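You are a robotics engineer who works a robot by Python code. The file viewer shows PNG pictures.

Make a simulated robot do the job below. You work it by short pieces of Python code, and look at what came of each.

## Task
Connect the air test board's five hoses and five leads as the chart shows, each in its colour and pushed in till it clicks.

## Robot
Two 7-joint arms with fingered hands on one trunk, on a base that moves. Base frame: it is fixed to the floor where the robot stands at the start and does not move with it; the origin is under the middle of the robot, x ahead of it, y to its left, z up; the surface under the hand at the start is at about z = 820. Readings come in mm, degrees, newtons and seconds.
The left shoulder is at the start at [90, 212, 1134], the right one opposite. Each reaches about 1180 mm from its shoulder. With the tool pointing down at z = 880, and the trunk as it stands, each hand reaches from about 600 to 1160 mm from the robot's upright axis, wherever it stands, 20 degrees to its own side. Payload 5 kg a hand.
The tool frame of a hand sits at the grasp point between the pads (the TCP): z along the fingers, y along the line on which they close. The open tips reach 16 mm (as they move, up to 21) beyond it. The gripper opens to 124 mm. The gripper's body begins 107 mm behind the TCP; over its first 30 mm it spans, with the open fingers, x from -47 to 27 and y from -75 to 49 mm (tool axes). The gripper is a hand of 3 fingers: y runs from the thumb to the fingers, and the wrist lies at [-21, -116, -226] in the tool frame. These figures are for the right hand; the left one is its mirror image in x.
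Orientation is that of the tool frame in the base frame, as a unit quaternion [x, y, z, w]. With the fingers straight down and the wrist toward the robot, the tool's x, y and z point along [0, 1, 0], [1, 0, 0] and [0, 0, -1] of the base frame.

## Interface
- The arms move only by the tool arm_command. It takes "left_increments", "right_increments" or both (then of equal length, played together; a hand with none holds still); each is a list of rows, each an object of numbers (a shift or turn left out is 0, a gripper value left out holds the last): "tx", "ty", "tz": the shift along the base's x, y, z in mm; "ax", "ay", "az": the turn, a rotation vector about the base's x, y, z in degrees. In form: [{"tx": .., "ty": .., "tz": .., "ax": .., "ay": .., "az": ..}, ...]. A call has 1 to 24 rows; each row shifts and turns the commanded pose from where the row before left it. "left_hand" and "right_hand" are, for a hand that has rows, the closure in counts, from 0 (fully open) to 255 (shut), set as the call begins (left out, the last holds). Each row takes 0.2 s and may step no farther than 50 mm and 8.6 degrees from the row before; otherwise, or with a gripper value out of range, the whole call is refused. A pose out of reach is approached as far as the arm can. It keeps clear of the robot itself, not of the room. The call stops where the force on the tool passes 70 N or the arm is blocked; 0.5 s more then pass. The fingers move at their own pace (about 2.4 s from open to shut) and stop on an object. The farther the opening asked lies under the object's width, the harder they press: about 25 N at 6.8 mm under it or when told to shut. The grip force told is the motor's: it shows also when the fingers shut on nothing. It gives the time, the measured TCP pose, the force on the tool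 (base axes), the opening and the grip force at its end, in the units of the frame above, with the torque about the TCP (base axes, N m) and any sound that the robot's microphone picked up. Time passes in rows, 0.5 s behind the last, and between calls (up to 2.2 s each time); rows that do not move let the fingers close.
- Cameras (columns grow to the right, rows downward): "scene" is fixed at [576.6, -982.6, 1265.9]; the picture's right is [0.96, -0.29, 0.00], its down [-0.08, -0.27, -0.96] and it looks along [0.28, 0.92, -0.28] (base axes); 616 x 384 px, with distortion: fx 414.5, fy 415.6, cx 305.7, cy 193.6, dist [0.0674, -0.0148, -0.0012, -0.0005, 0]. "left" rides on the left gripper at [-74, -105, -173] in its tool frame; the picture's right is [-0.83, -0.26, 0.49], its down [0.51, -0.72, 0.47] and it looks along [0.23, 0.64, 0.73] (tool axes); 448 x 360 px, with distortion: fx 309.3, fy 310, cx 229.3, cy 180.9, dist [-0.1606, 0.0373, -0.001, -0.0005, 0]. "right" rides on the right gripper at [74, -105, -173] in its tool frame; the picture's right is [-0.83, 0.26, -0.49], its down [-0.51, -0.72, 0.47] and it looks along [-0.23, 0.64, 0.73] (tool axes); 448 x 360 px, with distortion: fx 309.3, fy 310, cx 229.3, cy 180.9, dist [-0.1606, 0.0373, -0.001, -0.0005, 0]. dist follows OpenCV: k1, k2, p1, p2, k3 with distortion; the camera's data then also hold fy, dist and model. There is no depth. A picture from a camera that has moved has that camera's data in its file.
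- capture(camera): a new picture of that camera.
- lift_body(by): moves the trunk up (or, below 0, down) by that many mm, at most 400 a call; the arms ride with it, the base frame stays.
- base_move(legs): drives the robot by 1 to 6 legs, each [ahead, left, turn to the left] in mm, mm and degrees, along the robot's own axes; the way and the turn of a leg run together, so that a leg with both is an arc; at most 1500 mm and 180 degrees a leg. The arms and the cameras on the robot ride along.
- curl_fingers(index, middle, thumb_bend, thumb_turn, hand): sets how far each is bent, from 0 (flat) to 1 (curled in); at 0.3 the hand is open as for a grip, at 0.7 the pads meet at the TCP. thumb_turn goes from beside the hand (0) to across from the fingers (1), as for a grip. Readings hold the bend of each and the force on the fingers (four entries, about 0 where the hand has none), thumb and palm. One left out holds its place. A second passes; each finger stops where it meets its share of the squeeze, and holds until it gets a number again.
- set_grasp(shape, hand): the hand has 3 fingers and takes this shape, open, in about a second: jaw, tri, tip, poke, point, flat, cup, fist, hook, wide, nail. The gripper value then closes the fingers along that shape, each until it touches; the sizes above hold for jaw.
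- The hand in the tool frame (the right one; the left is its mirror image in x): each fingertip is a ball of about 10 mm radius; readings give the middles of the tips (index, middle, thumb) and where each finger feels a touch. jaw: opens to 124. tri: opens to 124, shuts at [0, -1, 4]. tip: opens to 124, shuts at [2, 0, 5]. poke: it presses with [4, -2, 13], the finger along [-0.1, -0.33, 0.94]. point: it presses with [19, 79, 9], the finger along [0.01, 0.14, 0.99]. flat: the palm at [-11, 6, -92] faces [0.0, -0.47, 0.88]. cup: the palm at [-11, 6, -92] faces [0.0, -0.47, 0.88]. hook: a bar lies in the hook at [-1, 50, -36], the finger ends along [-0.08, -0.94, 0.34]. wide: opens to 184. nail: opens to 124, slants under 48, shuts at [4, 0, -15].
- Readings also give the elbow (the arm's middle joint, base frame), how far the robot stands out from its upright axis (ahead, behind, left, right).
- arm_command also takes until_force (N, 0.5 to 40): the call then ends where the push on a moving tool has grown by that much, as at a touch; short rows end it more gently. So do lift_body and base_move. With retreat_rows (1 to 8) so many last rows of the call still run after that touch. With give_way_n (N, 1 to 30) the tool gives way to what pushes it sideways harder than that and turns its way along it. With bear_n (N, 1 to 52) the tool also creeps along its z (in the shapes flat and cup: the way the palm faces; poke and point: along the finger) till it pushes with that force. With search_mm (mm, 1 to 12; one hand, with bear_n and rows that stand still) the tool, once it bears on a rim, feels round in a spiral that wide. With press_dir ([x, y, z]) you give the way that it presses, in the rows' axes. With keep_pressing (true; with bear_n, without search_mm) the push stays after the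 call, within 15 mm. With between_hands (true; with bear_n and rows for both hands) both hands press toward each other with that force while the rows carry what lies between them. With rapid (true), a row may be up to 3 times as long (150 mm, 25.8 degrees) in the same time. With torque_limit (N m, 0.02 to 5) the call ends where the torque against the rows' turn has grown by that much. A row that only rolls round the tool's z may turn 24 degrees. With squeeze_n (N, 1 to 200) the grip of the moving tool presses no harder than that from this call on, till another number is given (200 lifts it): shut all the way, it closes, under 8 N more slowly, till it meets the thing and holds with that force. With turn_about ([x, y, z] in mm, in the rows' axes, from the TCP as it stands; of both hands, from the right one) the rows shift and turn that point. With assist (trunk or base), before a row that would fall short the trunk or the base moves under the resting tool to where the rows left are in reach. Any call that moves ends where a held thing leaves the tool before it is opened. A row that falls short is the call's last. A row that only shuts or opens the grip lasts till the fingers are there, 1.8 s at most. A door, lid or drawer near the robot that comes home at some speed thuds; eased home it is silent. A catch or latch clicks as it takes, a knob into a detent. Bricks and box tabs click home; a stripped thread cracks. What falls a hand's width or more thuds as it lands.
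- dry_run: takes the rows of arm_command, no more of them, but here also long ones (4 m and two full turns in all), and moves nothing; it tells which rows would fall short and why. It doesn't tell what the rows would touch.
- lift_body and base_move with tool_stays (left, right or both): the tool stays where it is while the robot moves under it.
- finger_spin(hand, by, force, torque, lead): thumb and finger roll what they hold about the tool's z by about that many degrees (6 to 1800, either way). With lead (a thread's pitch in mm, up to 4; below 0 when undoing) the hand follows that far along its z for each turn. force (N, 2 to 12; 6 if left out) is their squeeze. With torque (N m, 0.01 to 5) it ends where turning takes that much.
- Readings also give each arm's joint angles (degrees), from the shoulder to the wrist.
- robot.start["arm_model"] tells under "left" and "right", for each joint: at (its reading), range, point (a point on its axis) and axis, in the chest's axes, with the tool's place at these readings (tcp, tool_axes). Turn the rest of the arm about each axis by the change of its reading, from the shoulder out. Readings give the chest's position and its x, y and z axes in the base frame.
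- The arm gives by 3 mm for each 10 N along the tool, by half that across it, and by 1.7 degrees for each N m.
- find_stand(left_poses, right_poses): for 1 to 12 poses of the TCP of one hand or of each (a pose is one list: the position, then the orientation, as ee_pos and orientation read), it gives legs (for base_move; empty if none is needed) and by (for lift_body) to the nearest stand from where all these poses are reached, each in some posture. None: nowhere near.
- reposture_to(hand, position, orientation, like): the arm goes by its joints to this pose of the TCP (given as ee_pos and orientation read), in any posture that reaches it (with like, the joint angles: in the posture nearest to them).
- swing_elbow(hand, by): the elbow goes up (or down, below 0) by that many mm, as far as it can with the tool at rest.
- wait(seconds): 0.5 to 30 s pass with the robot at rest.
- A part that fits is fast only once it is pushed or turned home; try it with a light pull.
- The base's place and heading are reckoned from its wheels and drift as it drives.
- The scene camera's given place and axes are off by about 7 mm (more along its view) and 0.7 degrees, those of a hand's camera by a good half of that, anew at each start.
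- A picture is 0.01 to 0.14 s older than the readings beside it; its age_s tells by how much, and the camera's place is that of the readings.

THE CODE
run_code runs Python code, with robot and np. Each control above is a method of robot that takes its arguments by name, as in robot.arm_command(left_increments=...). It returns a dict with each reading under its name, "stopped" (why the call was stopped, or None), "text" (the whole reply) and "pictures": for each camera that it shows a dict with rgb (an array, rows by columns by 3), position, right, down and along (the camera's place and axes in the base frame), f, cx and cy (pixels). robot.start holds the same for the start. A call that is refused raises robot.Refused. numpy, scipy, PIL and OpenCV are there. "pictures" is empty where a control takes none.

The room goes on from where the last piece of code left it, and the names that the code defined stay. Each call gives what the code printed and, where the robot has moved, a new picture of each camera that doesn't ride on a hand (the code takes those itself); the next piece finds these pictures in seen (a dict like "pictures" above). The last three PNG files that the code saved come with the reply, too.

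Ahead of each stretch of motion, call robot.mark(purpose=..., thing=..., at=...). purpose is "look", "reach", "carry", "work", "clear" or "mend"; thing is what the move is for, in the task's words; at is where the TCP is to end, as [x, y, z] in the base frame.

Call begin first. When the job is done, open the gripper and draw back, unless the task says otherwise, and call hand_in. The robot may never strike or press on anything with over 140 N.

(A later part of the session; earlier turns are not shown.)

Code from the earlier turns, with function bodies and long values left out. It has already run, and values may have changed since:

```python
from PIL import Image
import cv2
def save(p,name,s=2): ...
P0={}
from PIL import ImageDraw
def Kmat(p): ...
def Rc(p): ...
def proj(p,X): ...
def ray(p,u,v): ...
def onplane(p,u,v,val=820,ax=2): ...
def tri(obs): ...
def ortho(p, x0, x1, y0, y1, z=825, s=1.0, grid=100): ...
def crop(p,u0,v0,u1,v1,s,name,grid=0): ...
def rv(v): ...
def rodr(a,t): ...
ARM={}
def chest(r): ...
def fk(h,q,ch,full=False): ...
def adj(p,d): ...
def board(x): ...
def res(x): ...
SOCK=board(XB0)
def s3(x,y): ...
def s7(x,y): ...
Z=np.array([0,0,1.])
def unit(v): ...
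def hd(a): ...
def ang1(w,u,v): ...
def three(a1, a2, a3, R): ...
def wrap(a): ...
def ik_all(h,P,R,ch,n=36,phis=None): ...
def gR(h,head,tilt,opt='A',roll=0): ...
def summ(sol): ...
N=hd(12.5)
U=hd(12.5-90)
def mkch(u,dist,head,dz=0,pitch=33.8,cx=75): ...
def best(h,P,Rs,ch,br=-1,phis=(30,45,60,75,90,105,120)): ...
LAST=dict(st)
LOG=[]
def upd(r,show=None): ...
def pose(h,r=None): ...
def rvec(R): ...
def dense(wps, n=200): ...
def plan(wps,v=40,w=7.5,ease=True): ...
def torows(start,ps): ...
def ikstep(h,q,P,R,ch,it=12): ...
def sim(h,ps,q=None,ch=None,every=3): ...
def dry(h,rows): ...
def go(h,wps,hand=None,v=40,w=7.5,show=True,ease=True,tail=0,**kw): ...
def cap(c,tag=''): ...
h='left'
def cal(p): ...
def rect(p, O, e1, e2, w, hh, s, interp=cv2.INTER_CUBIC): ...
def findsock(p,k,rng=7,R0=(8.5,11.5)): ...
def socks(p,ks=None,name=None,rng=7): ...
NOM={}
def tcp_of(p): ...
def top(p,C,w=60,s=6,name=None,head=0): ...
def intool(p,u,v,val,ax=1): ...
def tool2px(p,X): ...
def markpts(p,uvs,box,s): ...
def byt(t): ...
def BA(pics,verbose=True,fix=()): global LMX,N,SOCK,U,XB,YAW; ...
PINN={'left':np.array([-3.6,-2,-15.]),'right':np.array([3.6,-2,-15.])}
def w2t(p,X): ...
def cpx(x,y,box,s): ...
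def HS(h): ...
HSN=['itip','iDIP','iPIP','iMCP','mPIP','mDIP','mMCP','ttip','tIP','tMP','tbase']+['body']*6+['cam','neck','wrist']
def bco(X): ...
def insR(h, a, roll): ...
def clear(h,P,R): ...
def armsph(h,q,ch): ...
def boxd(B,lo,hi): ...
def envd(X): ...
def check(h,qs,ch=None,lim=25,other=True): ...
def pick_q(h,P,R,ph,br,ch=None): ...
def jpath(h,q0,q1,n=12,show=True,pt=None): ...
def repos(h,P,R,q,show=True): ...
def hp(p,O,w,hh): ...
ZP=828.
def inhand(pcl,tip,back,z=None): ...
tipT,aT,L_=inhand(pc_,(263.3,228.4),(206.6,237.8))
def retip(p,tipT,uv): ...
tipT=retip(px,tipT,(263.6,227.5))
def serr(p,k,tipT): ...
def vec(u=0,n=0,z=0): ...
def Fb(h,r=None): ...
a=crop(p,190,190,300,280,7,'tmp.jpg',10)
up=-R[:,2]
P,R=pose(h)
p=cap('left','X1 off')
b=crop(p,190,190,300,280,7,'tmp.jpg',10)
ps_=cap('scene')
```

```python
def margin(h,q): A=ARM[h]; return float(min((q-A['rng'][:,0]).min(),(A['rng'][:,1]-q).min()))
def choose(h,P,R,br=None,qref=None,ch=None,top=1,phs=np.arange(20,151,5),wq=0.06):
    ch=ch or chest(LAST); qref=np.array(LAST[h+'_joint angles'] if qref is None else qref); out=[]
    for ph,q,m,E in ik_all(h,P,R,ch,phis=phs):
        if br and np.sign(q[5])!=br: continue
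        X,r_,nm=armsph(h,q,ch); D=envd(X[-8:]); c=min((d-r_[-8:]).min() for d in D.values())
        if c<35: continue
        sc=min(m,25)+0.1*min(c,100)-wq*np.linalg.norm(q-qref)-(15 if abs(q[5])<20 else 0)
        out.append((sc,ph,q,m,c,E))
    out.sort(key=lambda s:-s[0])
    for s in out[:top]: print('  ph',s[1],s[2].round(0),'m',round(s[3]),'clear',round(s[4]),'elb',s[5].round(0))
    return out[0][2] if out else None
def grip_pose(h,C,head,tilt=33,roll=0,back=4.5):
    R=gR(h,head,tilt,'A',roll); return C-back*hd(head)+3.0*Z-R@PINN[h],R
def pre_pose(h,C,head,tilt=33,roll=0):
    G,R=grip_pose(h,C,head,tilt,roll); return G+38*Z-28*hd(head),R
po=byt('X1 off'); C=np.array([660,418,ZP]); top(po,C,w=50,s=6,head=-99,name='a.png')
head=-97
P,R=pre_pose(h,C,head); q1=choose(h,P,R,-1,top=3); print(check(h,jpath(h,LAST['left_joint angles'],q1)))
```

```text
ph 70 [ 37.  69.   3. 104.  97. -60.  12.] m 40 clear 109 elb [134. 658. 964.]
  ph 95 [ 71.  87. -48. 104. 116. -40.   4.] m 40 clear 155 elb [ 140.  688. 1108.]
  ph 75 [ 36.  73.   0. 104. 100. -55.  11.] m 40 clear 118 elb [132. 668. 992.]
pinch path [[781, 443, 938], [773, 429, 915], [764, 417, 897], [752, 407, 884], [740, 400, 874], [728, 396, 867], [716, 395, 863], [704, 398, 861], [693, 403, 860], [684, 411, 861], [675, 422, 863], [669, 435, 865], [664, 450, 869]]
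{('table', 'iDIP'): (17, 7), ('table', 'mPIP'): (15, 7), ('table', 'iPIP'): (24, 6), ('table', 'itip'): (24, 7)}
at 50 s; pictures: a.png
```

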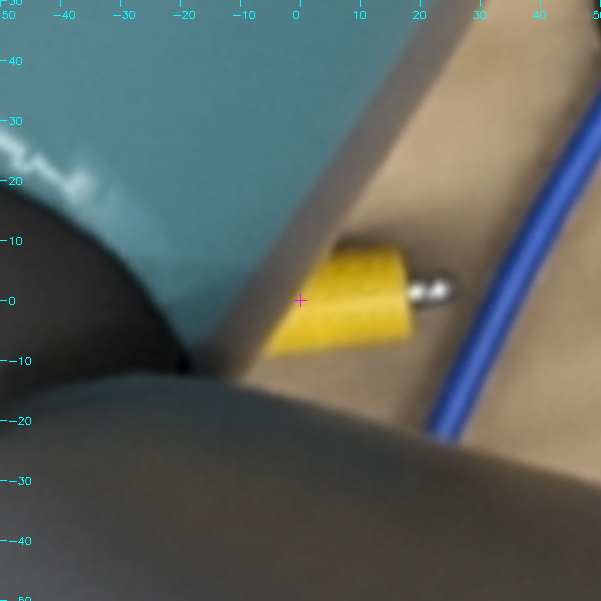

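```python
def pre_pose(h,C,head,tilt=33,roll=0):
    G,R=grip_pose(h,C,head,tilt,roll); return G+55*Z-42*hd(head),R
def plugmask(im,col):
    f=im.astype(np.float32); r,g,b=f[...,0],f[...,1],f[...,2]; s=r+g+b+1
    if col=='y': return (np.minimum(r,g)-b)/s>0.27
    if col=='b': return (b-r)/s>0.10
    if col=='r': return (r-np.maximum(g,b))/s>0.28
    if col=='g': return (g-r)/s>0.06
    if col=='k': return (s<230)&((r-b)/s<0.10)
def findplug(p,C,head,col,w=40,z=None):
    s=6; C=np.array([C[0],C[1],ZP if z is None else z],float)
    im=rect(cal(p),C,hd(head),hd(head+90),w,w,s); m=plugmask(cv2.GaussianBlur(im,(0,0),1.5),col).astype(np.uint8)
    m=cv2.morphologyEx(m,cv2.MORPH_CLOSE,np.ones((9,9),np.uint8))
    k=cv2.getStructuringElement(cv2.MORPH_ELLIPSE,(63,63)); core=cv2.morphologyEx(m,cv2.MORPH_OPEN,k)
    n,lab,stt,cen=cv2.connectedComponentsWithStats(core)
    if n<2: return None
    i=1+np.argmin(np.linalg.norm(cen[1:]-w*s,axis=1)); ys,xs=np.nonzero(lab==i)
    X=np.c_[xs/s-w,w-ys/s]; c=X.mean(0); ev,V=np.linalg.eigh(np.cov(X.T)); a=V[:,1]*np.sign(V[0,1])
    # refine heading from the long edges
    ys,xs=np.nonzero(m); Y=np.c_[xs/s-w,w-ys/s]-c; al=Y@a; la=Y@[-a[1],a[0]]; mids=[]
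    for t in np.arange(-9,9.1,1):
        sel=(abs(al-t)<.5)&(abs(la)<10)
        if sel.sum()>10: mids.append((t,(la[sel].max()+la[sel].min())/2))
    mids=np.array(mids); k_,b_=np.polyfit(mids[:,0],mids[:,1],1); c=c+b_*np.array([-a[1],a[0]])
    L=np.ptp((X-c)@a); W=np.ptp((X-c)@[-a[1],a[0]])
    return C+c[0]*hd(head)+c[1]*hd(head+90),head+np.degrees(np.arctan2(a[1],a[0])+np.arctan(k_)),L,W
def topo(p,C,head,w=45,s=6,pin=8.5):
    im=top(p,C,w=w,s=s,head=head)
    f=lambda x,y:(int(round((x+w)*s)),int(round((w-y)*s)))
    for x in(-14,14):
        for y in(-7.5,7.5): cv2.drawMarker(im,f(x,y),(255,0,255),cv2.MARKER_CROSS,8,1)
    cv2.drawMarker(im,f(14+pin,0),(255,0,255),cv2.MARKER_CROSS,8,1)
    return im
def comp(ims,name='a.png'):
    ims=[np.array(i) for i in ims]; H=max(i.shape[0] for i in ims)
    Image.fromarray(np.hstack([np.pad(i,((0,H-i.shape[0]),(0,4),(0,0))) for i in ims])).save(name)
def big(p,s=1.5): return np.array(Image.fromarray(p['rgb']).resize((int(p['rgb'].shape[1]*s),int(p['rgb'].shape[0]*s)),Image.LANCZOS))
C=C+3.6*hd(-99)-.4*hd(-9); head=-93
P,R=pre_pose(h,C,head); q1=pick_q(h,P,R,85,-1); print(q1.round(),check(h,jpath(h,LAST['left_joint angles'],q1)))
robot.mark(purpose='reach',thing='yellow lead, second plug',at=list(map(float,grip_pose(h,C,head)[0])))
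r=repos(h,P,R,q1)
p=cap(h,'Y1b pre'); f=findplug(p,C,head,'y'); print(f)
if f: C,head=f[0],f[1]
comp([big(p),topo(p,C,head)])
```

```text
pinch path [[781, 443, 938], [769, 436, 910], [755, 429, 888], [740, 424, 872], [725, 422, 862], [710, 421, 856], [697, 423, 854], [685, 427, 855], [675, 432, 859], [667, 439, 864], [662, 446, 870], [660, 453, 878], [661, 461, 886]]
[ 29.  81.   2. 106. 105. -47.  14.] {('table', 'itip'): (16, 6), ('table', 'iDIP'): (9, 6), ('table', 'iPIP'): (14, 6), ('table', 'mPIP'): (7, 6)}
t 54.8 stop None P [662.6, 455.6, 871.7] F [-0.3, 0.5, 0.0] M [-0.01, 0.04, 0.01] open 24.0 grip 0.0
   q [29.5, 79.9, 2.5, 105.7, 103.6, -48.2, 14.1] elb [116.2, 685.4, 1049.0] tips [[-4.3, 22.1, -13.6], [12.4, -4.2, -56.9], [-3.1, -21.9, -16.0]] ff [0.0, 0.0, 0.0, 0.0, 0.1, 0.1]
None
at 55 s; pictures: scene, a.png
```

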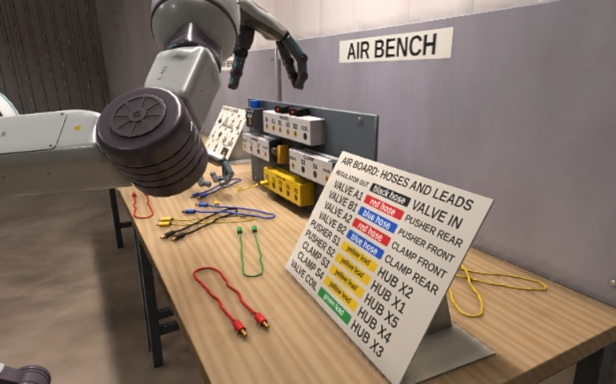

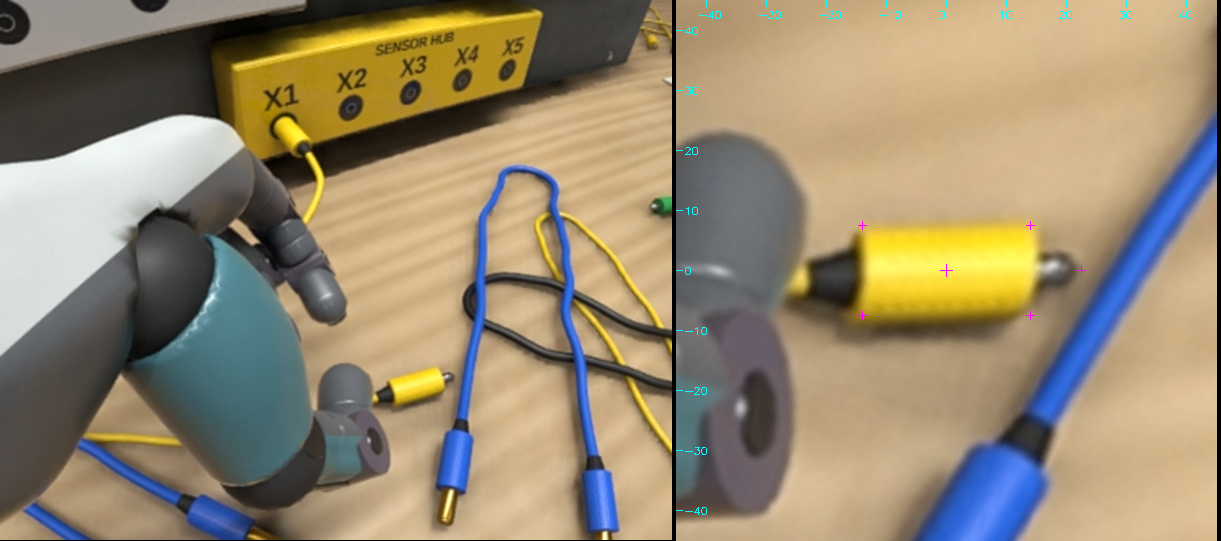

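```python
def plugmask(im,col):
    f=im.astype(np.float32); r,g,b=f[...,0],f[...,1],f[...,2]; s=r+g+b+1
    if col=='y': return (np.minimum(r,g)-b)/s>0.17
    if col=='b': return (b-r)/s>0.06
    if col=='r': return (r-np.maximum(g,b))/s>0.2
    if col=='g': return (g-r)/s>0.04
    if col=='k': return (s<250)&((r-b)/s<0.10)
f=findplug(p,C,head,'y'); print(f); C,head=f[0],f[1]
def descend(h,C,head,tilt,roll,back=4.5,hand=212,yaw=2):
    sg=1 if h=='left' else -1
    G,R=grip_pose(h,C,head+sg*yaw,tilt,roll,back)
    robot.mark(purpose='reach',thing=THING,at=list(map(float,G)))
    r=go(h,[(G+24*Z-5*hd(head),R),(G+7*Z,R)],hand=hand,v=22,show=False)
    r=upd(robot.arm_command(**{h+'_increments':[{'tx':0.}]*4},bear_n=5,press_dir=[0,0,-1]),h); print('   above aim',(pose(h)[0]-G).round(1))
    return G
def close(h,sq=10):
    return upd(robot.arm_command(**{h+'_increments':[{'tx':0.}]*5,h+'_hand':255},bear_n=5,press_dir=[0,0,-1],squeeze_n=sq),h)
THING='yellow lead, second plug'
G=descend(h,C,head,31,-7)
p=cap(h,'down'); a=topo(p,C,head,w=35,s=8)
ps_=cap('scene'); comp([a,crop(ps_,195,180,245,215,16,'tmp.jpg',10)])
```

```text
(array([658.32903309, 414.99034879, 828.        ]), np.float64(-90.03437174152755), np.float64(31.492507421207087), np.float64(17.68118457910632))
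t 57.3 stop None P [659.0, 415.0, 818.9] F [1.4, -0.2, 5.9] M [0.02, 0.08, -0.02] open 21.9 grip 0.0
   q [40.8, 76.7, -11.9, 109.3, 89.0, -50.8, 31.2] elb [136.4, 675.1, 1021.9] tips [[-5.6, 19.9, -14.8], [13.3, -4.7, -56.3], [-2.8, -20.9, -15.7]] ff [3.1, 0.1, 0.1, 0.0, 2.4, 0.0]
    ["left joints allow a turn about the tool's z of: [190.0, -150.0]"]
   above aim [0.5 0.1 2.7]
at 58 s; pictures: scene, a.png
```

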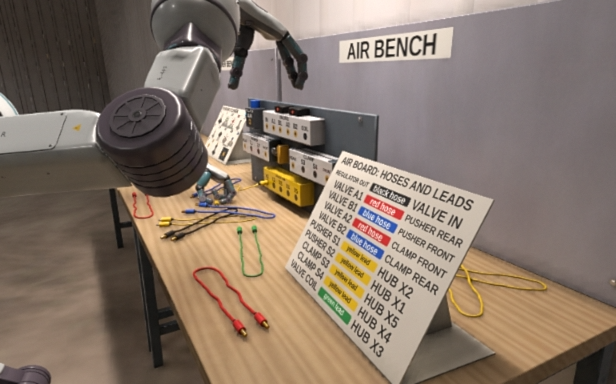

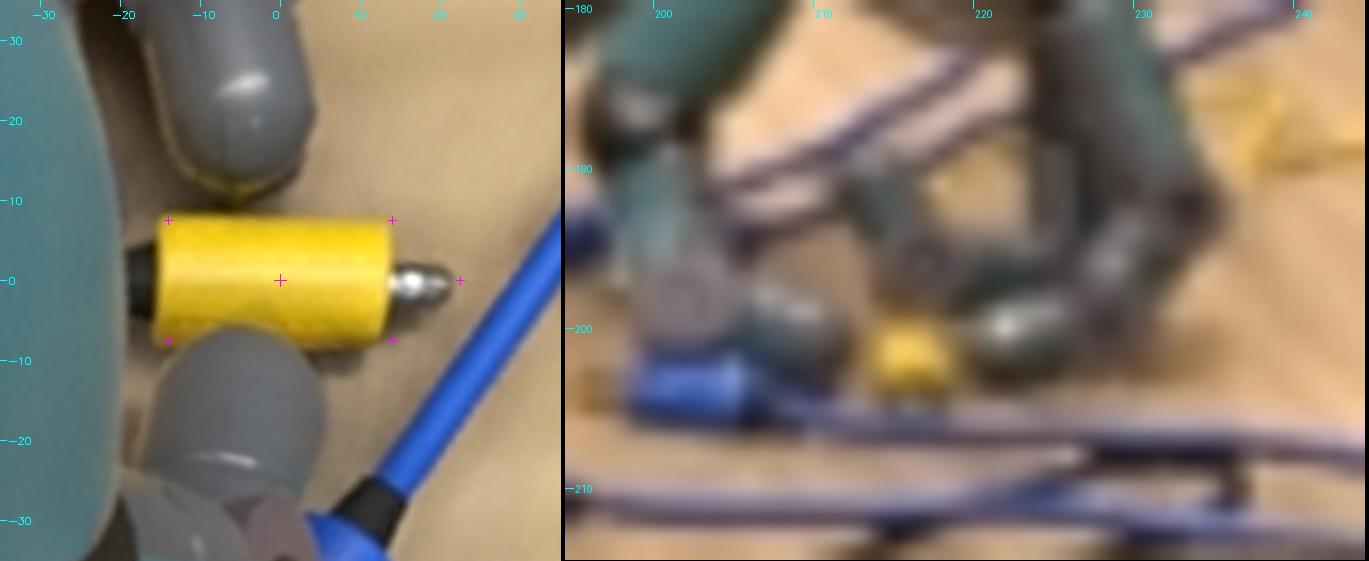

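```python
r=close(h); pcl=cap(h,'closed'); a=topo(pcl,C,head,w=35,s=9)
robot.mark(purpose='carry',thing='yellow lead to PUSHER S2',at=list(map(float,SOCK['S2']-20*N)))
r=upd(robot.arm_command(left_increments=[{'tz':4.},{'tz':7.},{'tz':8.},{'tz':8.}],squeeze_n=25),h)
p=cap(h,'lifted'); BOX={'left':(195,200,295,270),'right':(163,200,263,270)}
comp([a,np.vstack([crop(pcl,*BOX[h],5,'tmp.jpg',10),crop(p,*BOX[h],5,'tmp.jpg',10)])])
```

```text
t 59.9 stop None P [659.1, 415.0, 816.1] F [-0.9, -0.3, 4.9] M [0.06, 0.0, -0.01] open 9.7 grip 10.2
   q [40.4, 76.8, -11.8, 109.4, 88.8, -50.2, 31.2] elb [140.6, 676.8, 1018.1] tips [[-6.2, 12.4, -15.9], [13.7, -2.7, -71.5], [-3.1, -15.6, -16.9]] ff [9.8, 0.1, 0.1, 0.0, 9.2, 0.1]
    ["left joints allow a turn about the tool's z of: [190.0, -150.0]"]
t 61.1 stop None P [659.7, 415.3, 841.3] F [-0.2, 0.5, 1.0] M [-0.03, -0.02, -0.01] open 6.8 grip 11.3
   q [41.6, 77.9, -10.8, 110.1, 90.0, -52.0, 32.2] elb [142.3, 678.7, 1030.5] tips [[-5.9, 12.7, -14.0], [12.7, -1.9, -72.0], [-3.4, -15.2, -16.5]] ff [9.9, 0.0, 0.1, 0.1, 9.6, 0.0]
    ["left joints allow a turn about the tool's z of: [190.0, -150.0]"]
at 61 s; pictures: scene, a.png
```

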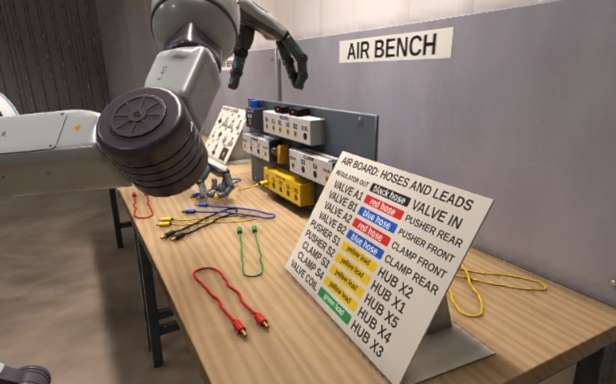

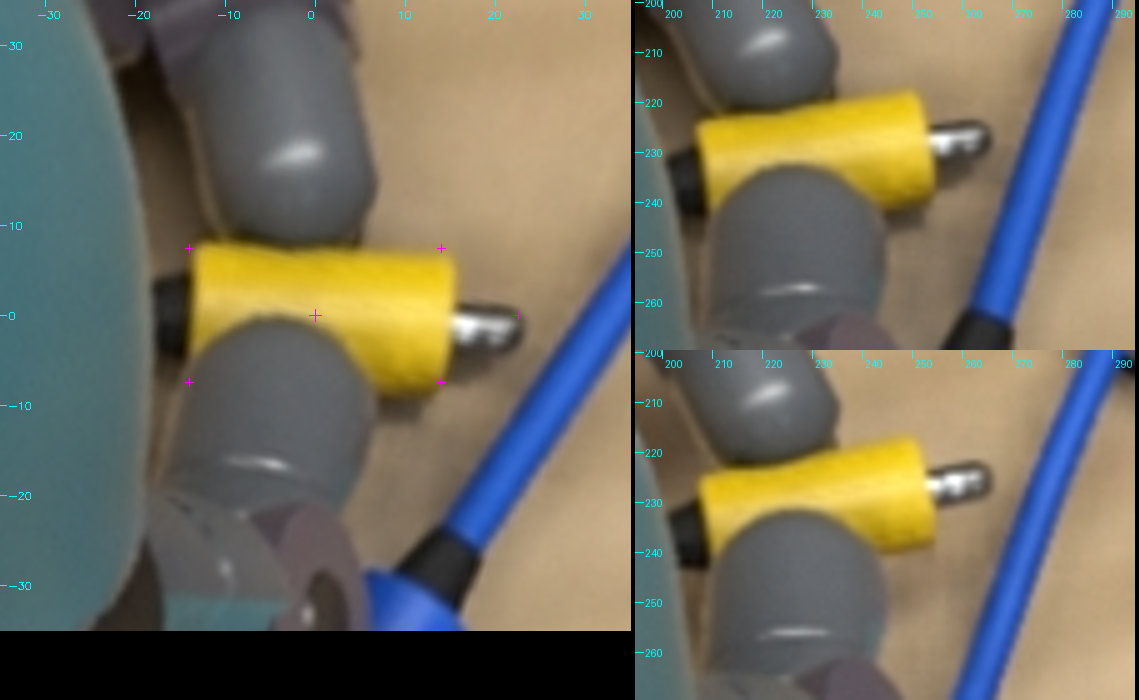

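```python
def setplug(pcl,C,head,tip,dh):
    global tipT,aT
    tipT=w2t(pcl,C+tip[0]*hd(head)+tip[1]*hd(head+90)); aT=tcp_of(pcl)[1].T@hd(head+dh); print('tipT',tipT.round(1),'aT',aT.round(3),'px',tool2px(pcl,tipT).round(1))
def newtip(p,uv,lever=27):
    global tipT,aT
    t2=retip(p,tipT,uv); d=t2-tipT; d-=aT*(d@aT); aT=unit(aT+d/lever); tipT=t2
def bad(w,ok=()):
    return {k:v for k,v in w.items() if k not in ok and v[0]<(12 if k[1] in HSN else 25)}
def carry_plan(h,k,roll,br=-1,lift=60,stand=20,ph=None,pin=8.5):
    R=insR(h,aT,roll); P=SOCK[k]-stand*N-R@tipT
    P0_,R0_=pose(h); q0=ikstep(h,LAST[h+'_joint angles'],P0_+lift*Z,R0_,chest(LAST))
    q1=choose(h,P,R,br,qref=q0,wq=0.02) if ph is None else pick_q(h,P,R,ph,br)
    if q1 is None: print('no posture'); return None
    w=check(h,jpath(h,q0,q1)); qq=sim(h,[(P+t*N,R) for t in(stand/2,stand+pin+4)],q1,every=0)
    print(' path',w,'| in: m',round(margin(h,qq[-1])),check(h,qq,lim=10))
    return dict(P=P,R=R,q=q1,up=(P0_+lift*Z,R0_),w=w,k=k)
def carry(h,pl):
    robot.mark(purpose='carry',thing=THING,at=list(map(float,pl['P']+28*N)))
    r=go(h,[pl['up']],v=30,show=False)
    if r['stopped'] or r[h+'_grip_force']<3: upd(r,h); return None
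    r=repos(h,pl['P'],pl['R'],pl['q'])
    p=cap(h,pl['k']+' pre'); so=socks(p,rng=5); print('socks',list(so))
    return p
setplug(pcl,C,head,(23.2,-1.6),-2.7); newtip(p,(265.7,226.0))
THING='yellow lead to PUSHER S2'
for roll in(-10,-20,-30): pl=carry_plan(h,'S2',roll)
```

```text
tipT [-26.1  -4.8   0.8] aT [-0.848 -0.083  0.523] px [[265.7 226.4]]
  ph 95 [-42. 115.  76. 105.  58. -98. 157.] m 15 clear 157 elb [ 317.  631. 1183.]
pinch path [[659, 420, 916], [652, 458, 917], [648, 492, 922], [648, 520, 930], [652, 542, 941], [660, 558, 952], [672, 567, 964], [688, 570, 975], [707, 566, 983], [727, 555, 989], [747, 540, 991], [766, 521, 989], [783, 500, 984]]
 path {} | in: m 17 {('board', 'itip'): (5, 1), ('board', 'iDIP'): (8, 1), ('board', 'ttip'): (5, 1), ('board', 'tIP'): (6, 1)}
  ph 85 [121.  68. -81. 104.  60. -97. 154.] m 18 clear 159 elb [ 299.  643. 1131.]
pinch path [[659, 420, 916], [666, 418, 910], [674, 416, 905], [684, 415, 901], [695, 416, 899], [706, 417, 899], [719, 421, 900], [732, 428, 904], [744, 436, 912], [756, 448, 923], [767, 463, 938], [776, 480, 958], [783, 500, 983]]
 path {} | in: m 19 {('board', 'itip'): (5, 1), ('board', 'iDIP'): (8, 1), ('board', 'ttip'): (5, 1), ('board', 'tIP'): (6, 1)}
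  ph 80 [111.  70. -68. 103.  64. -93. 153.] m 19 clear 162 elb [ 282.  650. 1106.]
pinch path [[659, 420, 916], [667, 420, 914], [675, 420, 913], [685, 421, 912], [696, 423, 912], [708, 427, 914], [720, 431, 917], [732, 438, 921], [744, 446, 928], [756, 457, 937], [766, 469, 949], [775, 484, 964], [782, 500, 983]]
 path {} | in: m 22 {('board', 'itip'): (5, 1), ('board', 'iDIP'): (8, 1), ('board', 'ttip'): (5, 1), ('board', 'tIP'): (6, 1)}
at 61 s; pictures: none, as the robot has not moved
```

```python
pl=carry_plan(h,'S2',-25,ph=82)
def viewpre(h,p,k):
    uv=np.r_[tool2px(p,[tipT,tipT-aT*PINL]),proj(cal(p),[SOCK[k]])]
    a=markpts(p,uv,(195,195,315,265) if h=='left' else (143,195,263,265),7)
    sc=cap('scene'); P,R=tcp_of(p); uv=proj(cal(sc),[P+R@tipT,P+R@(tipT-PINL*aT),SOCK[k]]); u,v=uv[0].round().astype(int)
    comp([big(p,1.25),np.vstack([a[:,:840],np.pad(markpts(sc,uv,(u-20,v-9,u+15,v+9),16),((0,0),(0,280),(0,0)))])])
    print('err u,n,z',serr(p,k,tipT).round(1),'tip px',tool2px(p,tipT).round(1))
PINL=8.5
if not bad(pl['w']):
    p=carry(h,pl); viewpre(h,p,'S2')
```

```text
pinch path [[659, 420, 916], [666, 419, 912], [675, 419, 909], [684, 419, 907], [695, 420, 906], [707, 423, 907], [719, 428, 909], [732, 434, 913], [744, 443, 920], [756, 454, 930], [767, 467, 944], [776, 482, 962], [783, 500, 983]]
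 path {} | in: m 20 {('board', 'itip'): (5, 1), ('board', 'iDIP'): (8, 1), ('board', 'ttip'): (5, 1), ('board', 'tIP'): (6, 1)}
t 66.9 stop None P [787.5, 497.0, 968.6] F [-0.2, 0.2, 0.4] M [-0.01, 0.0, 0.02] open 5.7 grip 10.6
   q [110.7, 68.6, -67.5, 103.8, 59.8, -97.3, 152.4] elb [291.4, 644.1, 1104.1] tips [[-5.7, 12.3, -14.4], [12.7, -1.9, -72.0], [-2.4, -15.2, -16.4]] ff [11.1, 0.0, 0.1, 0.0, 10.6, 0.1]
socks ['PR', 'S1', 'S2', 'PF']
err u,n,z [ -0.6 -20.5  -1.9] tip px [[265.7 226. ]]
at 67 s; pictures: scene, a.png
```

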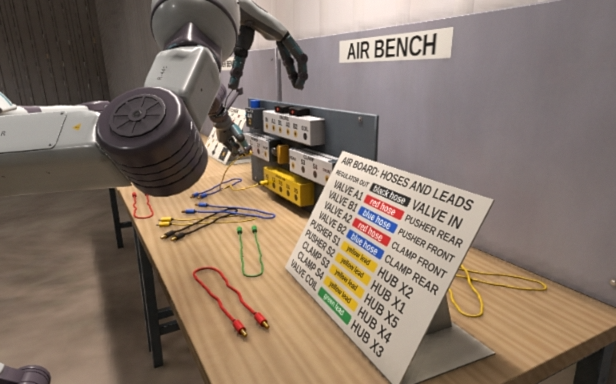

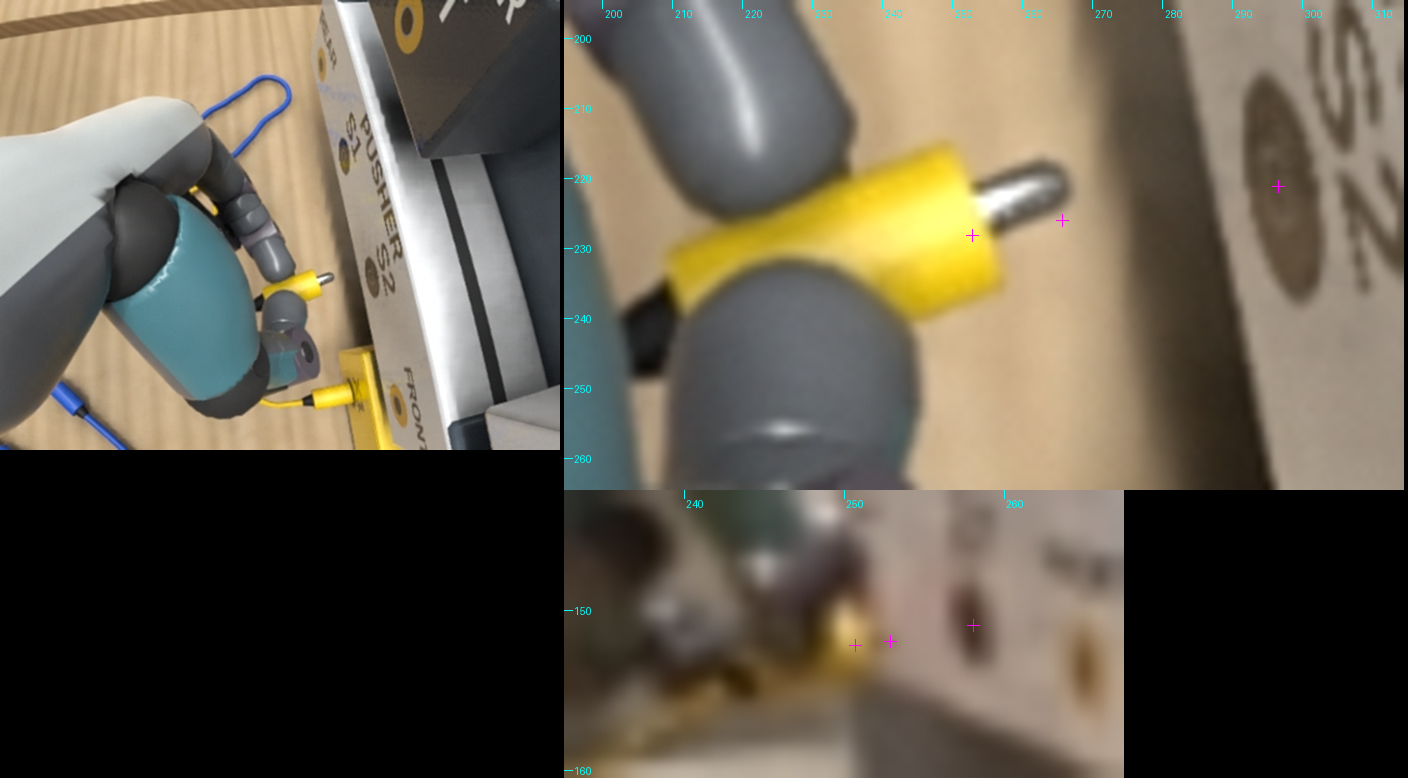

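```python
def cyl_outline(p,tip,a,pin=None,L=28.,rb=7.,rp=2.5):
    pin=pin or PINL; a=unit(a); e1=unit(np.cross(a,[0,1,0])); e2=np.cross(a,e1); th=np.linspace(0,2*np.pi,40)
    ring=lambda c,r: c+r*(np.cos(th)[:,None]*e1+np.sin(th)[:,None]*e2)
    return [tool2px(p,ring(tip-a*pin,rb)),tool2px(p,ring(tip-a*(pin+L),rb)),tool2px(p,ring(tip-a*pin,rp)),tool2px(p,[tip,tip-a*pin])]
def over(p,box,s,tip=None,a=None,**kw):
    im=crop(p,*box,s,'tmp.jpg',5); d=ImageDraw.Draw(im)
    for c in cyl_outline(p,tipT if tip is None else tip,aT if a is None else a,**kw):
        for u,v in c: x=(u-box[0]+.5)*s;y=(v-box[1]+.5)*s; d.ellipse([x-1,y-1,x+1,y+1],fill=(255,0,255))
    return np.array(im)
def refit(p,uv_tip,uv_back,toward,tip0,a0,lever=26):
    # keeps the pinch point's range; direction from the picture, plus 'toward' degrees toward the camera
    P,R=tcp_of(p); pc=cal(p); o=R.T@(pc['position']-P); c0=tip0-a0*lever
    d1=R.T@ray(pc,*uv_tip); d2=R.T@ray(pc,*uv_back); nrm=unit(np.cross(d1,d2)); c=c0-nrm*((c0-o)@nrm); los=unit(c-o)
    e=unit(np.cross(nrm,los)); e*=np.sign(e@a0); ang=np.arcsin(a0@unit(c0-o))-np.radians(toward); a=np.cos(ang)*e+np.sin(ang)*los
    t=np.linalg.lstsq(np.c_[a,-d1],o-c,rcond=None)[0]
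    return c+a*t[0],a
t2,a2=refit(p,(266.6,220.2),(211,240.3),9,tipT,aT)
comp([over(pcl,(200,208,272,252),11,*(lambda: (w2t(pcl,C+23.2*hd(head)-1.6*hd(head+90)),tcp_of(pcl)[1].T@hd(head-2.7)))()),over(p,(200,208,272,252),11,t2,a2)])
print(t2,a2,(tcp_of(p)[1]@a2)@np.c_[U,N,Z]); print([(l['clock'],l['left_grip_force']) for l in LOG[-22:]])
```

```text
[-29.2671667   -3.77197108  -3.75252719] [-0.95022075  0.0025795   0.3115668 ] [-0.1694882   0.96920724  0.1786367 ]
[(26.5, 0.0), (28.4, 9.7), (29.3, 4.6), (30.6, 9.4), (31.9, 9.2), (35.7, 9.2), (40.4, 20.2), (41.9, 19.8), (43.5, 19.2), (45.1, 20.2), (46.2, 20.1), (47.1, 19.5), (48.0, 19.6), (48.9, 0.0), (50.3, 0.1), (54.8, 0.0), (56.1, 0.0), (57.3, 0.0), (59.9, 10.2), (61.1, 11.3), (62.4, 10.9), (66.9, 10.6)]
at 67 s; pictures: a.png
```

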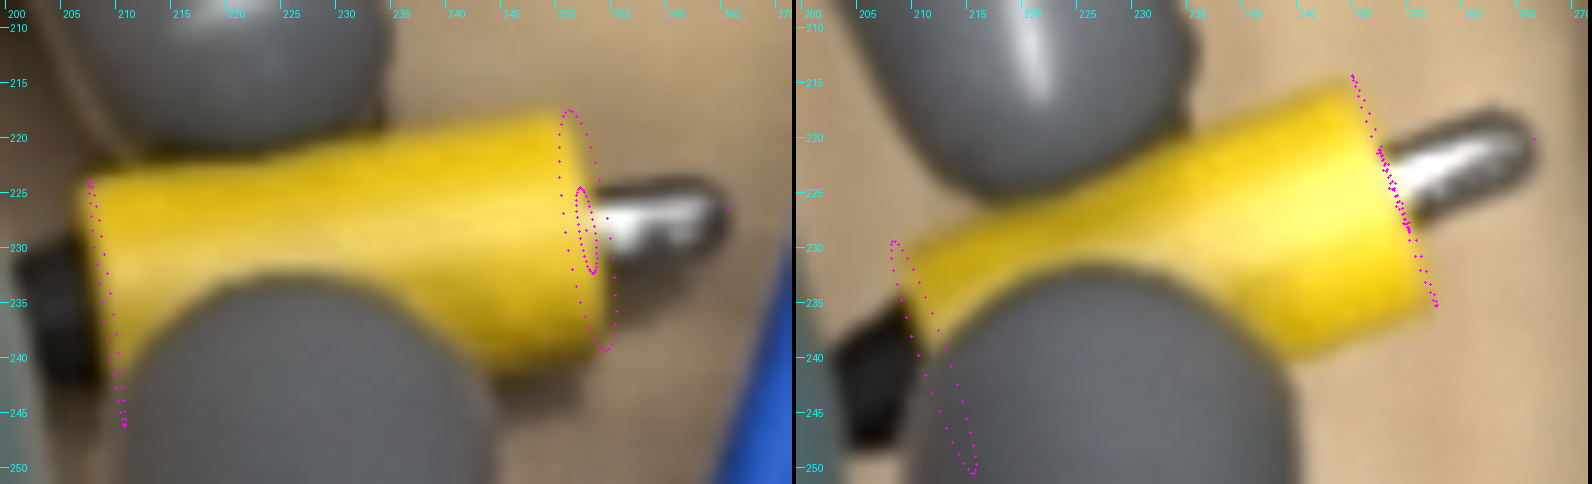

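```python
tipT,aT=t2,a2
def align(h,p,k,stand,frac=1.0,dry_only=False):
    P,R=tcp_of(p); e=serr(p,k,tipT); a=R@aT; ax=np.cross(a,N); w=unit(ax)*np.arcsin(np.linalg.norm(ax))*frac
    R2=rv(w)@R; T=P+R@tipT-e[0]*U-(e[1]+stand)*N-e[2]*Z; P2=T-R2@tipT
    ps=plan([(P,R),(P2,R2)],v=8,w=4); qq=sim(h,ps+[(P2+(stand+PINL+4)*N,R2)],every=0); print('turn',np.degrees(w).round(1),'q',qq[-1].round(),'m',round(margin(h,qq[-1])),check(h,qq[-1:],lim=10))
    if dry_only: return
    r=upd(robot.arm_command(**{h+'_increments':torows((P,R),ps)+[{'tx':0.}]},until_force=4),h)
    p=cap(h,k+' al'); print(list(socks(p,rng=4))); return p
align(h,p,'S2',7,dry_only=True)
P,R=tcp_of(p); print(bco(P+R@np.array([-74,-105,-173])))
```

```text
turn [-2.3 10.1 -9.8] q [ 114.   64.  -68.   92.   66. -100.  134.] m 15 {('board', 'itip'): (4, 0), ('board', 'iDIP'): (4, 0), ('board', 'iPIP'): (7, 0), ('board', 'ttip'): (6, 0), ('board', 'tIP'): (8, 0), ('board', 'cam'): (1, 0)}
[[-158.1866903   -62.73312199 1180.80294002]]
at 67 s; pictures: none, as the robot has not moved
```

```python
p=align(h,p,'S2',7)
def viewpre(h,p,k,**kw):
    box=(198,200,298,255) if h=='left' else (160,200,260,255)
    a=over(p,box,9,**kw); u,v=proj(cal(p),[SOCK[k]])[0]; cv2.drawMarker(a,(int((u-box[0]+.5)*9),int((v-box[1]+.5)*9)),(0,255,0),cv2.MARKER_CROSS,12,1)
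    sc=cap('scene'); P,R=tcp_of(p); uv=proj(cal(sc),[P+R@tipT,P+R@(tipT-PINL*aT),SOCK[k]]); u,v=uv[0].round().astype(int)
    b=markpts(sc,uv,(u-18,v-7,u+14,v+7),14)
    comp([np.vstack([big(p,1.0),b[:,:448]]),a])
    print('err u,n,z',serr(p,k,tipT).round(1),'tip px',tool2px(p,tipT).round(1),'axis',((R@aT)@np.c_[U,N,Z]).round(2))
viewpre(h,p,'S2')
```

```text
turn [-2.3 10.1 -9.8] q [ 114.   64.  -68.   92.   66. -100.  134.] m 15 {('board', 'itip'): (4, 0), ('board', 'iDIP'): (4, 0), ('board', 'iPIP'): (7, 0), ('board', 'ttip'): (6, 0), ('board', 'tIP'): (8, 0), ('board', 'cam'): (1, 0)}
t 68.2 stop None P [798.5, 500.1, 971.1] F [0.2, 0.0, 0.2] M [0.02, 0.02, 0.01] open 5.7 grip 11.5
   q [114.8, 65.6, -68.9, 94.9, 67.1, -100.2, 135.6] elb [319.0, 636.2, 1110.8] tips [[-5.7, 12.3, -14.4], [12.7, -1.9, -72.0], [-2.4, -15.2, -16.4]] ff [10.9, 0.0, 0.1, 0.0, 10.5, 0.0]
    ["left joints allow a turn about the tool's z of: [100.0, -50.0]"]
['S1']
err u,n,z [ 1.3 -7.2  1. ] tip px [[266.6 220.2]] axis [ 0.01  1.   -0.  ]
at 68 s; pictures: scene, a.png
```

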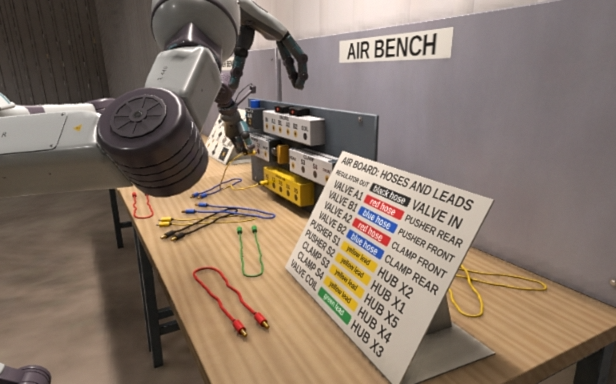

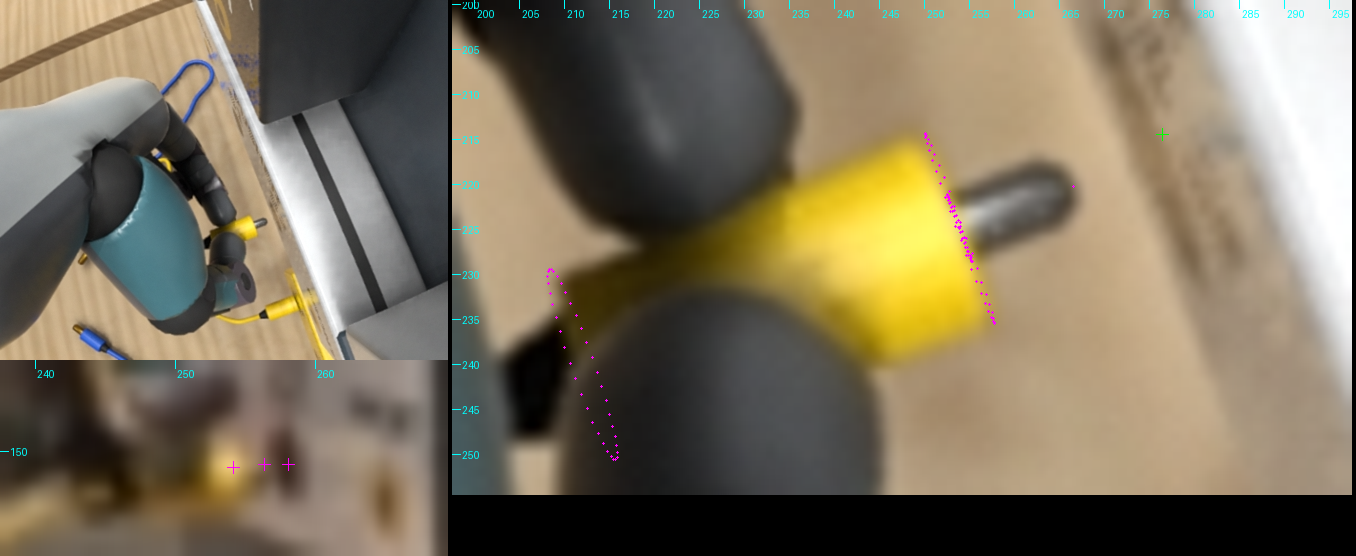

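```python
def tipn(h,k): P,R=pose(h); return ((P+R@tipT-SOCK[k])@np.c_[U,N,Z]).round(1)
def touch(h,p,k,gain=1.0,f=5,depth=None):
    e=serr(p,k,tipT); depth=depth or PINL
    robot.mark(purpose='work',thing=THING,at=list(map(float,pose(h)[0]+(PINL-e[1])*N)))
    n1=-e[1]-3.; m=max(2,int(np.ceil(n1/5)))
    rows=[vec(-gain*e[0]/m,n1/m,-gain*e[2]/m)]*m+[vec(0,1.5,0)]*int((3+depth)/1.5+.5)
    r=upd(robot.arm_command(**{h+'_increments':rows},until_force=f)); print('touch',r['stopped'] and r['stopped'][:20],tipn(h,k),Fb(h),'grip',r[h+'_grip_force'],heard(r)); return r
def heard(r): return [l for l in r['text'].split('\n') if l.startswith('heard')]
def push(h,k,mm,f=14,step=1.5,lat=(0,0)):
    n=max(1,int(round(mm/step)))
    r=upd(robot.arm_command(**{h+'_increments':[vec(lat[0]/n,mm/n,lat[1]/n)]*n+[{'tx':0.}]},until_force=f)); print('push',r['stopped'] and r['stopped'][:20],tipn(h,k),Fb(h),'grip',r[h+'_grip_force'],heard(r)); return r
r=touch(h,p,'S2',0.8)
p=cap(h,'S2 touch'); viewpre(h,p,'S2')
```

```text
touch stopped in row 7 (le [-0.8 -0.3  0.3] [-0.7 -2.  -0.2] grip 18.7 []
err u,n,z [-0.2 -1.1 -0.7] tip px [[266.6 220.2]] axis [0.01 1.   0.  ]
at 70 s; pictures: scene, a.png
```

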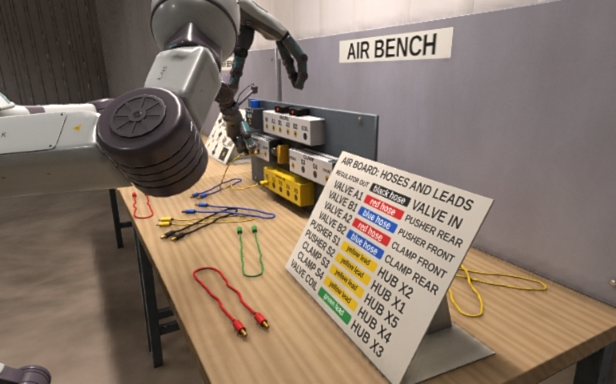

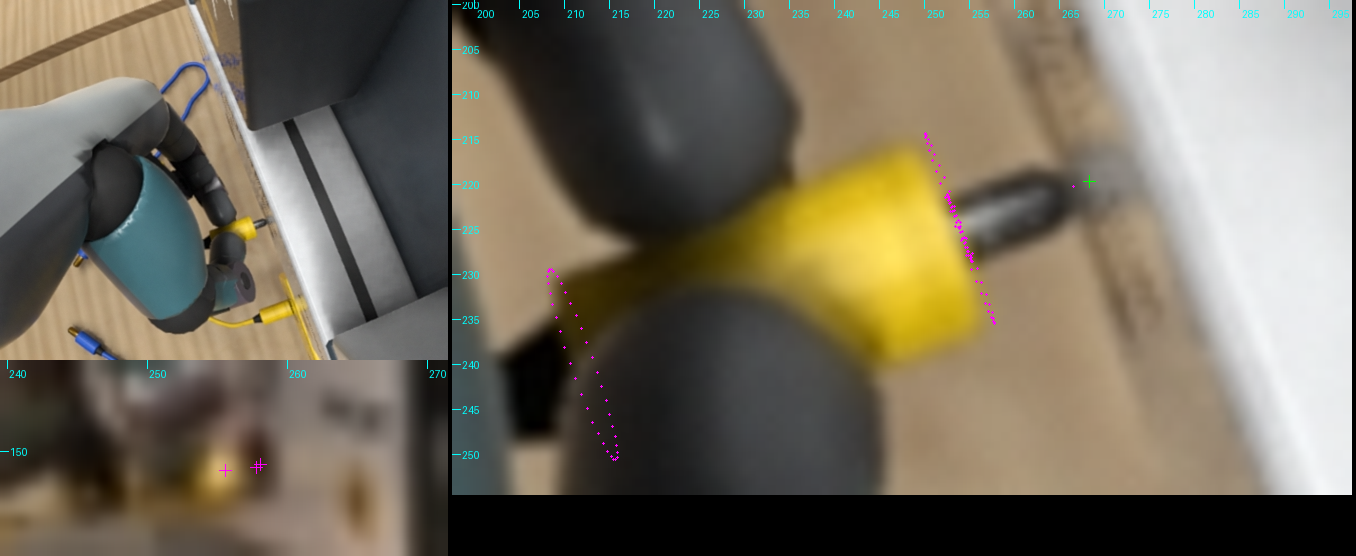

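```python
r=upd(robot.arm_command(left_increments=[vec(0.1,0,.6)]*5+[{'tx':0.}]*1,bear_n=4,press_dir=list(map(float,N)))); print(tipn(h,'S2'),Fb(h),r['left_grip_force'],heard(r))
p=cap(h,'S2 touch2'); viewpre(h,p,'S2')
```

```text
[-0.2  1.   4.3] [-0.6 -3.7 -0.4] 18.9 []
err u,n,z [0.  1.1 4.7] tip px [[266.6 220.2]] axis [ 0.01  1.   -0.  ]
at 72 s; pictures: scene, a.png
```

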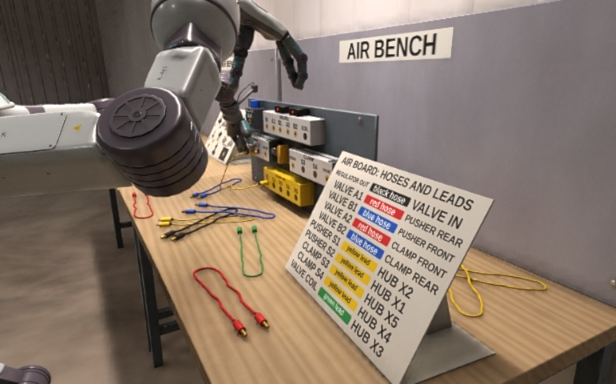

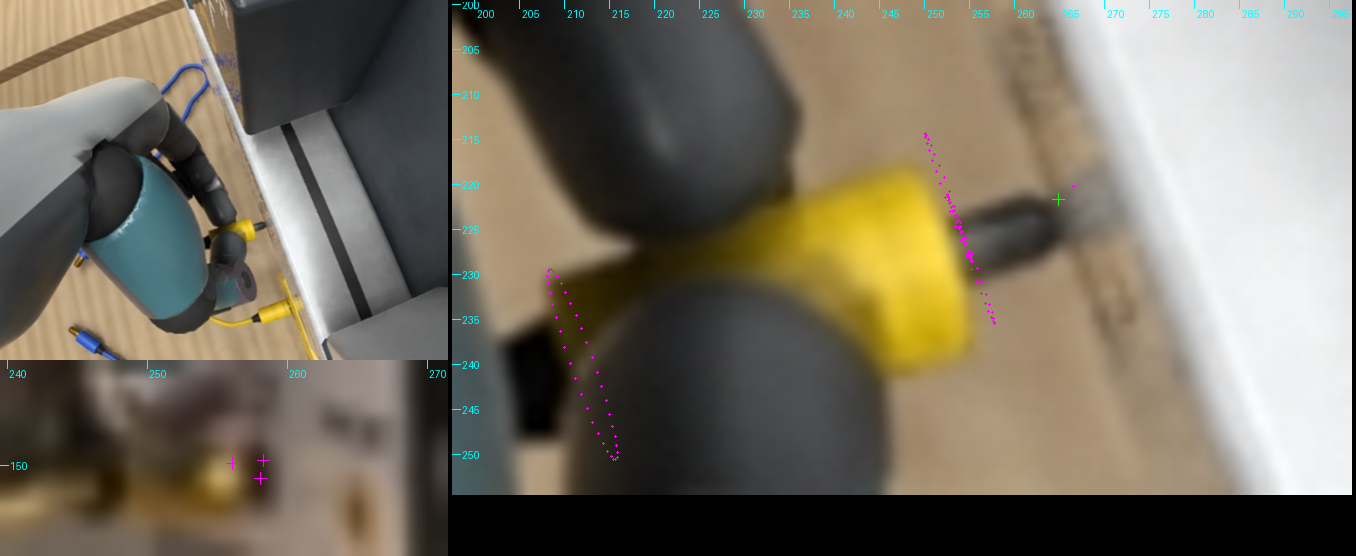

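```python
rng=np.random.default_rng(0)
def campic(h,P,R):
    t,Rm=NOM[h]; Rc_=(R@Rm).T; p=dict(P0[h]); p['position']=P+R@t; p['right'],p['down'],p['along']=Rc_; return p
def freepx(h,uv):
    u=uv[:,0] if h=='right' else 458-uv[:,0]; v=uv[:,1]
    return (u>15)&(v>15)&(v<345)&(((u<170))|((u<222)&(v<240))|((u<430)&(v<75)))
def watcher(h,ks,ulo,uhi,nlo=-260,nhi=-110,zlo=960,zhi=1120,n=1500,keep=None,ch=None,wq=0.03):
    ch=ch or chest(LAST); T=np.array([SOCK[k]-10*N for k in ks]); out=[]; q0=np.array(LAST[h+'_joint angles']); t,Rm=NOM[h]
    for i in range(n):
        Cw=SOCK['X3']*[1,1,0]+rng.uniform(ulo,uhi)*U+rng.uniform(nlo,nhi)*N+rng.uniform(zlo,zhi)*Z
        al=unit(T.mean(0)-Cw); rt=unit(np.cross(al,Z)); rt=rodr(al,rng.uniform(-np.pi,np.pi))@rt; M=np.c_[rt,np.cross(al,rt),al]
        M=M@rv(np.radians([rng.uniform(-15,10),(1 if h=='right' else -1)*rng.uniform(8,28),0]))
        R=M@Rm.T; P=Cw-R@t
        if not freepx(h,proj(campic(h,P,R),T)).all(): continue
        X,r_=HS(h); Xw=P+X@R.T
        if min((d-r_).min() for d in envd(Xw).values())<55: continue
        if keep and not keep(bco(Xw)): continue
        for ph,q,m,E in ik_all(h,P,R,ch,phis=[50,70,90,110]):
            if m<10: continue
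            Xa,ra,nm=armsph(h,q,ch); c=min((d-ra).min() for d in envd(Xa).values())
            if c<45: continue
            dist=np.linalg.norm(T-Cw,axis=1).mean()
            out.append((dist/40+wq*np.linalg.norm(q-q0)-min(m,25)/15,P,R,q,m,c,Cw,dist))
    out.sort(key=lambda s:s[0])
    for s in out[:4]: print(round(s[0],1),'P',s[1].round(),'q',s[3].round(),'m',round(s[4]),'c',round(s[5]),'cam',bco(s[6]).round(),'dist',round(s[7]),'hand umin',bco(s[1]+HS(h)[0]@s[2].T)[:,0].min().round())
    return out
W=watcher('right',['S2','S1','X2','PR','PF','OUT','IN'],200,380,keep=lambda B:B[:,0].min()>110,n=2500)
```

```text
13.7 P [739. 193. 996.] q [104.  27. -69.  90. 116. -50.  89.] m 48 c 74 cam [[ 286. -117. 1114.]] dist 498 hand umin 119.0
13.9 P [771. 204. 949.] q [100.  28. -71.  96.  87. -22.  30.] m 48 c 66 cam [[ 237. -255. 1061.]] dist 494 hand umin 110.0
14.1 P [764. 188. 962.] q [100.  29. -70.  94. 102. -39.  94.] m 50 c 73 cam [[ 297. -137. 1085.]] dist 506 hand umin 132.0
14.1 P [776. 175. 949.] q [ 98.  31. -70.  99.  72. -25.  58.] m 45 c 64 cam [[ 258. -249. 1076.]] dist 512 hand umin 143.0
at 72 s; pictures: none, as the robot has not moved
```

```python
W=watcher('right',['S2','S1','X2','PR','PF','OUT','IN'],150,300,nlo=-260,nhi=-130,zlo=940,zhi=1040,keep=lambda B:B[:,0].min()>70,n=5000)
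for w in W[:3]: print(check('right',jpath('right',LAST['right_joint angles'],w[3]),lim=50))
```

```text
12.7 P [761. 232. 885.] q [ 97.  25. -73.  91.  89. -26.  45.] m 48 c 47 cam [[ 215. -217. 1025.]] dist 454 hand umin 84.0
12.9 P [776. 233. 922.] q [101.  25. -72.  94.  79. -25.  22.] m 48 c 63 cam [[ 196. -257. 1031.]] dist 459 hand umin 75.0
13.3 P [753. 239. 885.] q [112.  27. -95.  94.  72.  -8.  79.] m 50 c 57 cam [[ 206. -231. 1019.]] dist 453 hand umin 77.0
13.4 P [776. 233. 922.] q [116.  26. -93.  94.  84. -10.  29.] m 49 c 63 cam [[ 196. -257. 1031.]] dist 459 hand umin 75.0
pinch path [[757, -36, 1251], [771, -6, 1215], [780, 23, 1179], [786, 51, 1144], [788, 79, 1110], [788, 105, 1078], [785, 129, 1048], [782, 151, 1019], [777, 170, 992], [773, 187, 967], [769, 201, 943], [766, 212, 919], [763, 220, 895]]
{('table', 'elbow'): (47, 12)}
pinch path [[757, -36, 1251], [771, -8, 1220], [783, 20, 1189], [790, 47, 1158], [795, 73, 1128], [797, 99, 1099], [797, 123, 1072], [795, 145, 1045], [792, 165, 1020], [788, 183, 997], [783, 199, 975], [778, 212, 954], [773, 223, 934]]
{}
pinch path [[757, -36, 1251], [777, 0, 1220], [792, 34, 1188], [803, 67, 1155], [809, 99, 1122], [812, 127, 1089], [810, 153, 1057], [806, 175, 1026], [799, 194, 996], [790, 208, 968], [779, 219, 942], [767, 225, 917], [755, 227, 894]]
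{('board', 'iPIP'): (30, 7), ('board', 'mPIP'): (43, 7), ('board', 'iMCP'): (47, 7), ('board', 'body'): (45, 8)}
at 72 s; pictures: none, as the robot has not moved
```

```python
w=W[1]; qs=jpath('right',LAST['right_joint angles'],w[3],show=False)
OP=np.array([[9,72,4],[-16,72,5],[0,-72,2],[0,80,-35],[-16,80,-35],[0,-72,-35]],float)
print([round(min(d.min() for d in envd(fk('right',q,chest(LAST))[0]+OP@fk('right',q,chest(LAST))[1].T).values())-12) for q in qs])
robot.mark(purpose='look',thing='yellow lead pin and PUSHER S2',at=list(map(float,w[1])))
r=repos('right',w[1],w[2],w[3])
pw=cap('right','watch1'); print(list(socks(pw,rng=7))); 
p=cap('left','S2 w')
def watchview(pw,p,k,s=14,half=(28,18)):
    P,R=tcp_of(p); pc=cal(pw); S=SOCK[k]; uv=proj(pc,[P+R@tipT,P+R@(tipT-PINL*aT),P+R@(tipT-(PINL+28)*aT),S]); u,v=uv[1].round().astype(int)
    return markpts(pw,uv,(u-half[0],v-half[1],u+half[0],v+half[1]),s)
comp([big(pw),watchview(pw,p,'S2')])
```

```text
[124, 91, 67, 46, 33, 26, 21, 19, 19, 21, 24, 28, 32]
t 75.1 stop None P [776.2, 232.6, 922.3] F [-0.3, 0.7, 0.5] M [0.0, 0.0, 0.02] open 123.8 grip 0.0
   q [98.7, 24.0, -69.8, 93.7, 77.4, -26.5, 20.9] elb [504.6, -373.3, 953.3] tips [[9.5, 71.2, 4.4], [-16.3, 72.0, 5.4], [-0.3, -72.0, 1.9]] ff [0.0, 0.0, 0.0, 0.0, 0.1, 0.0]
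['IN', 'A1', 'B1', 'A2', 'B2', 'S2', 'PF', 'X2', 'X3']
at 75 s; pictures: scene, a.png
```

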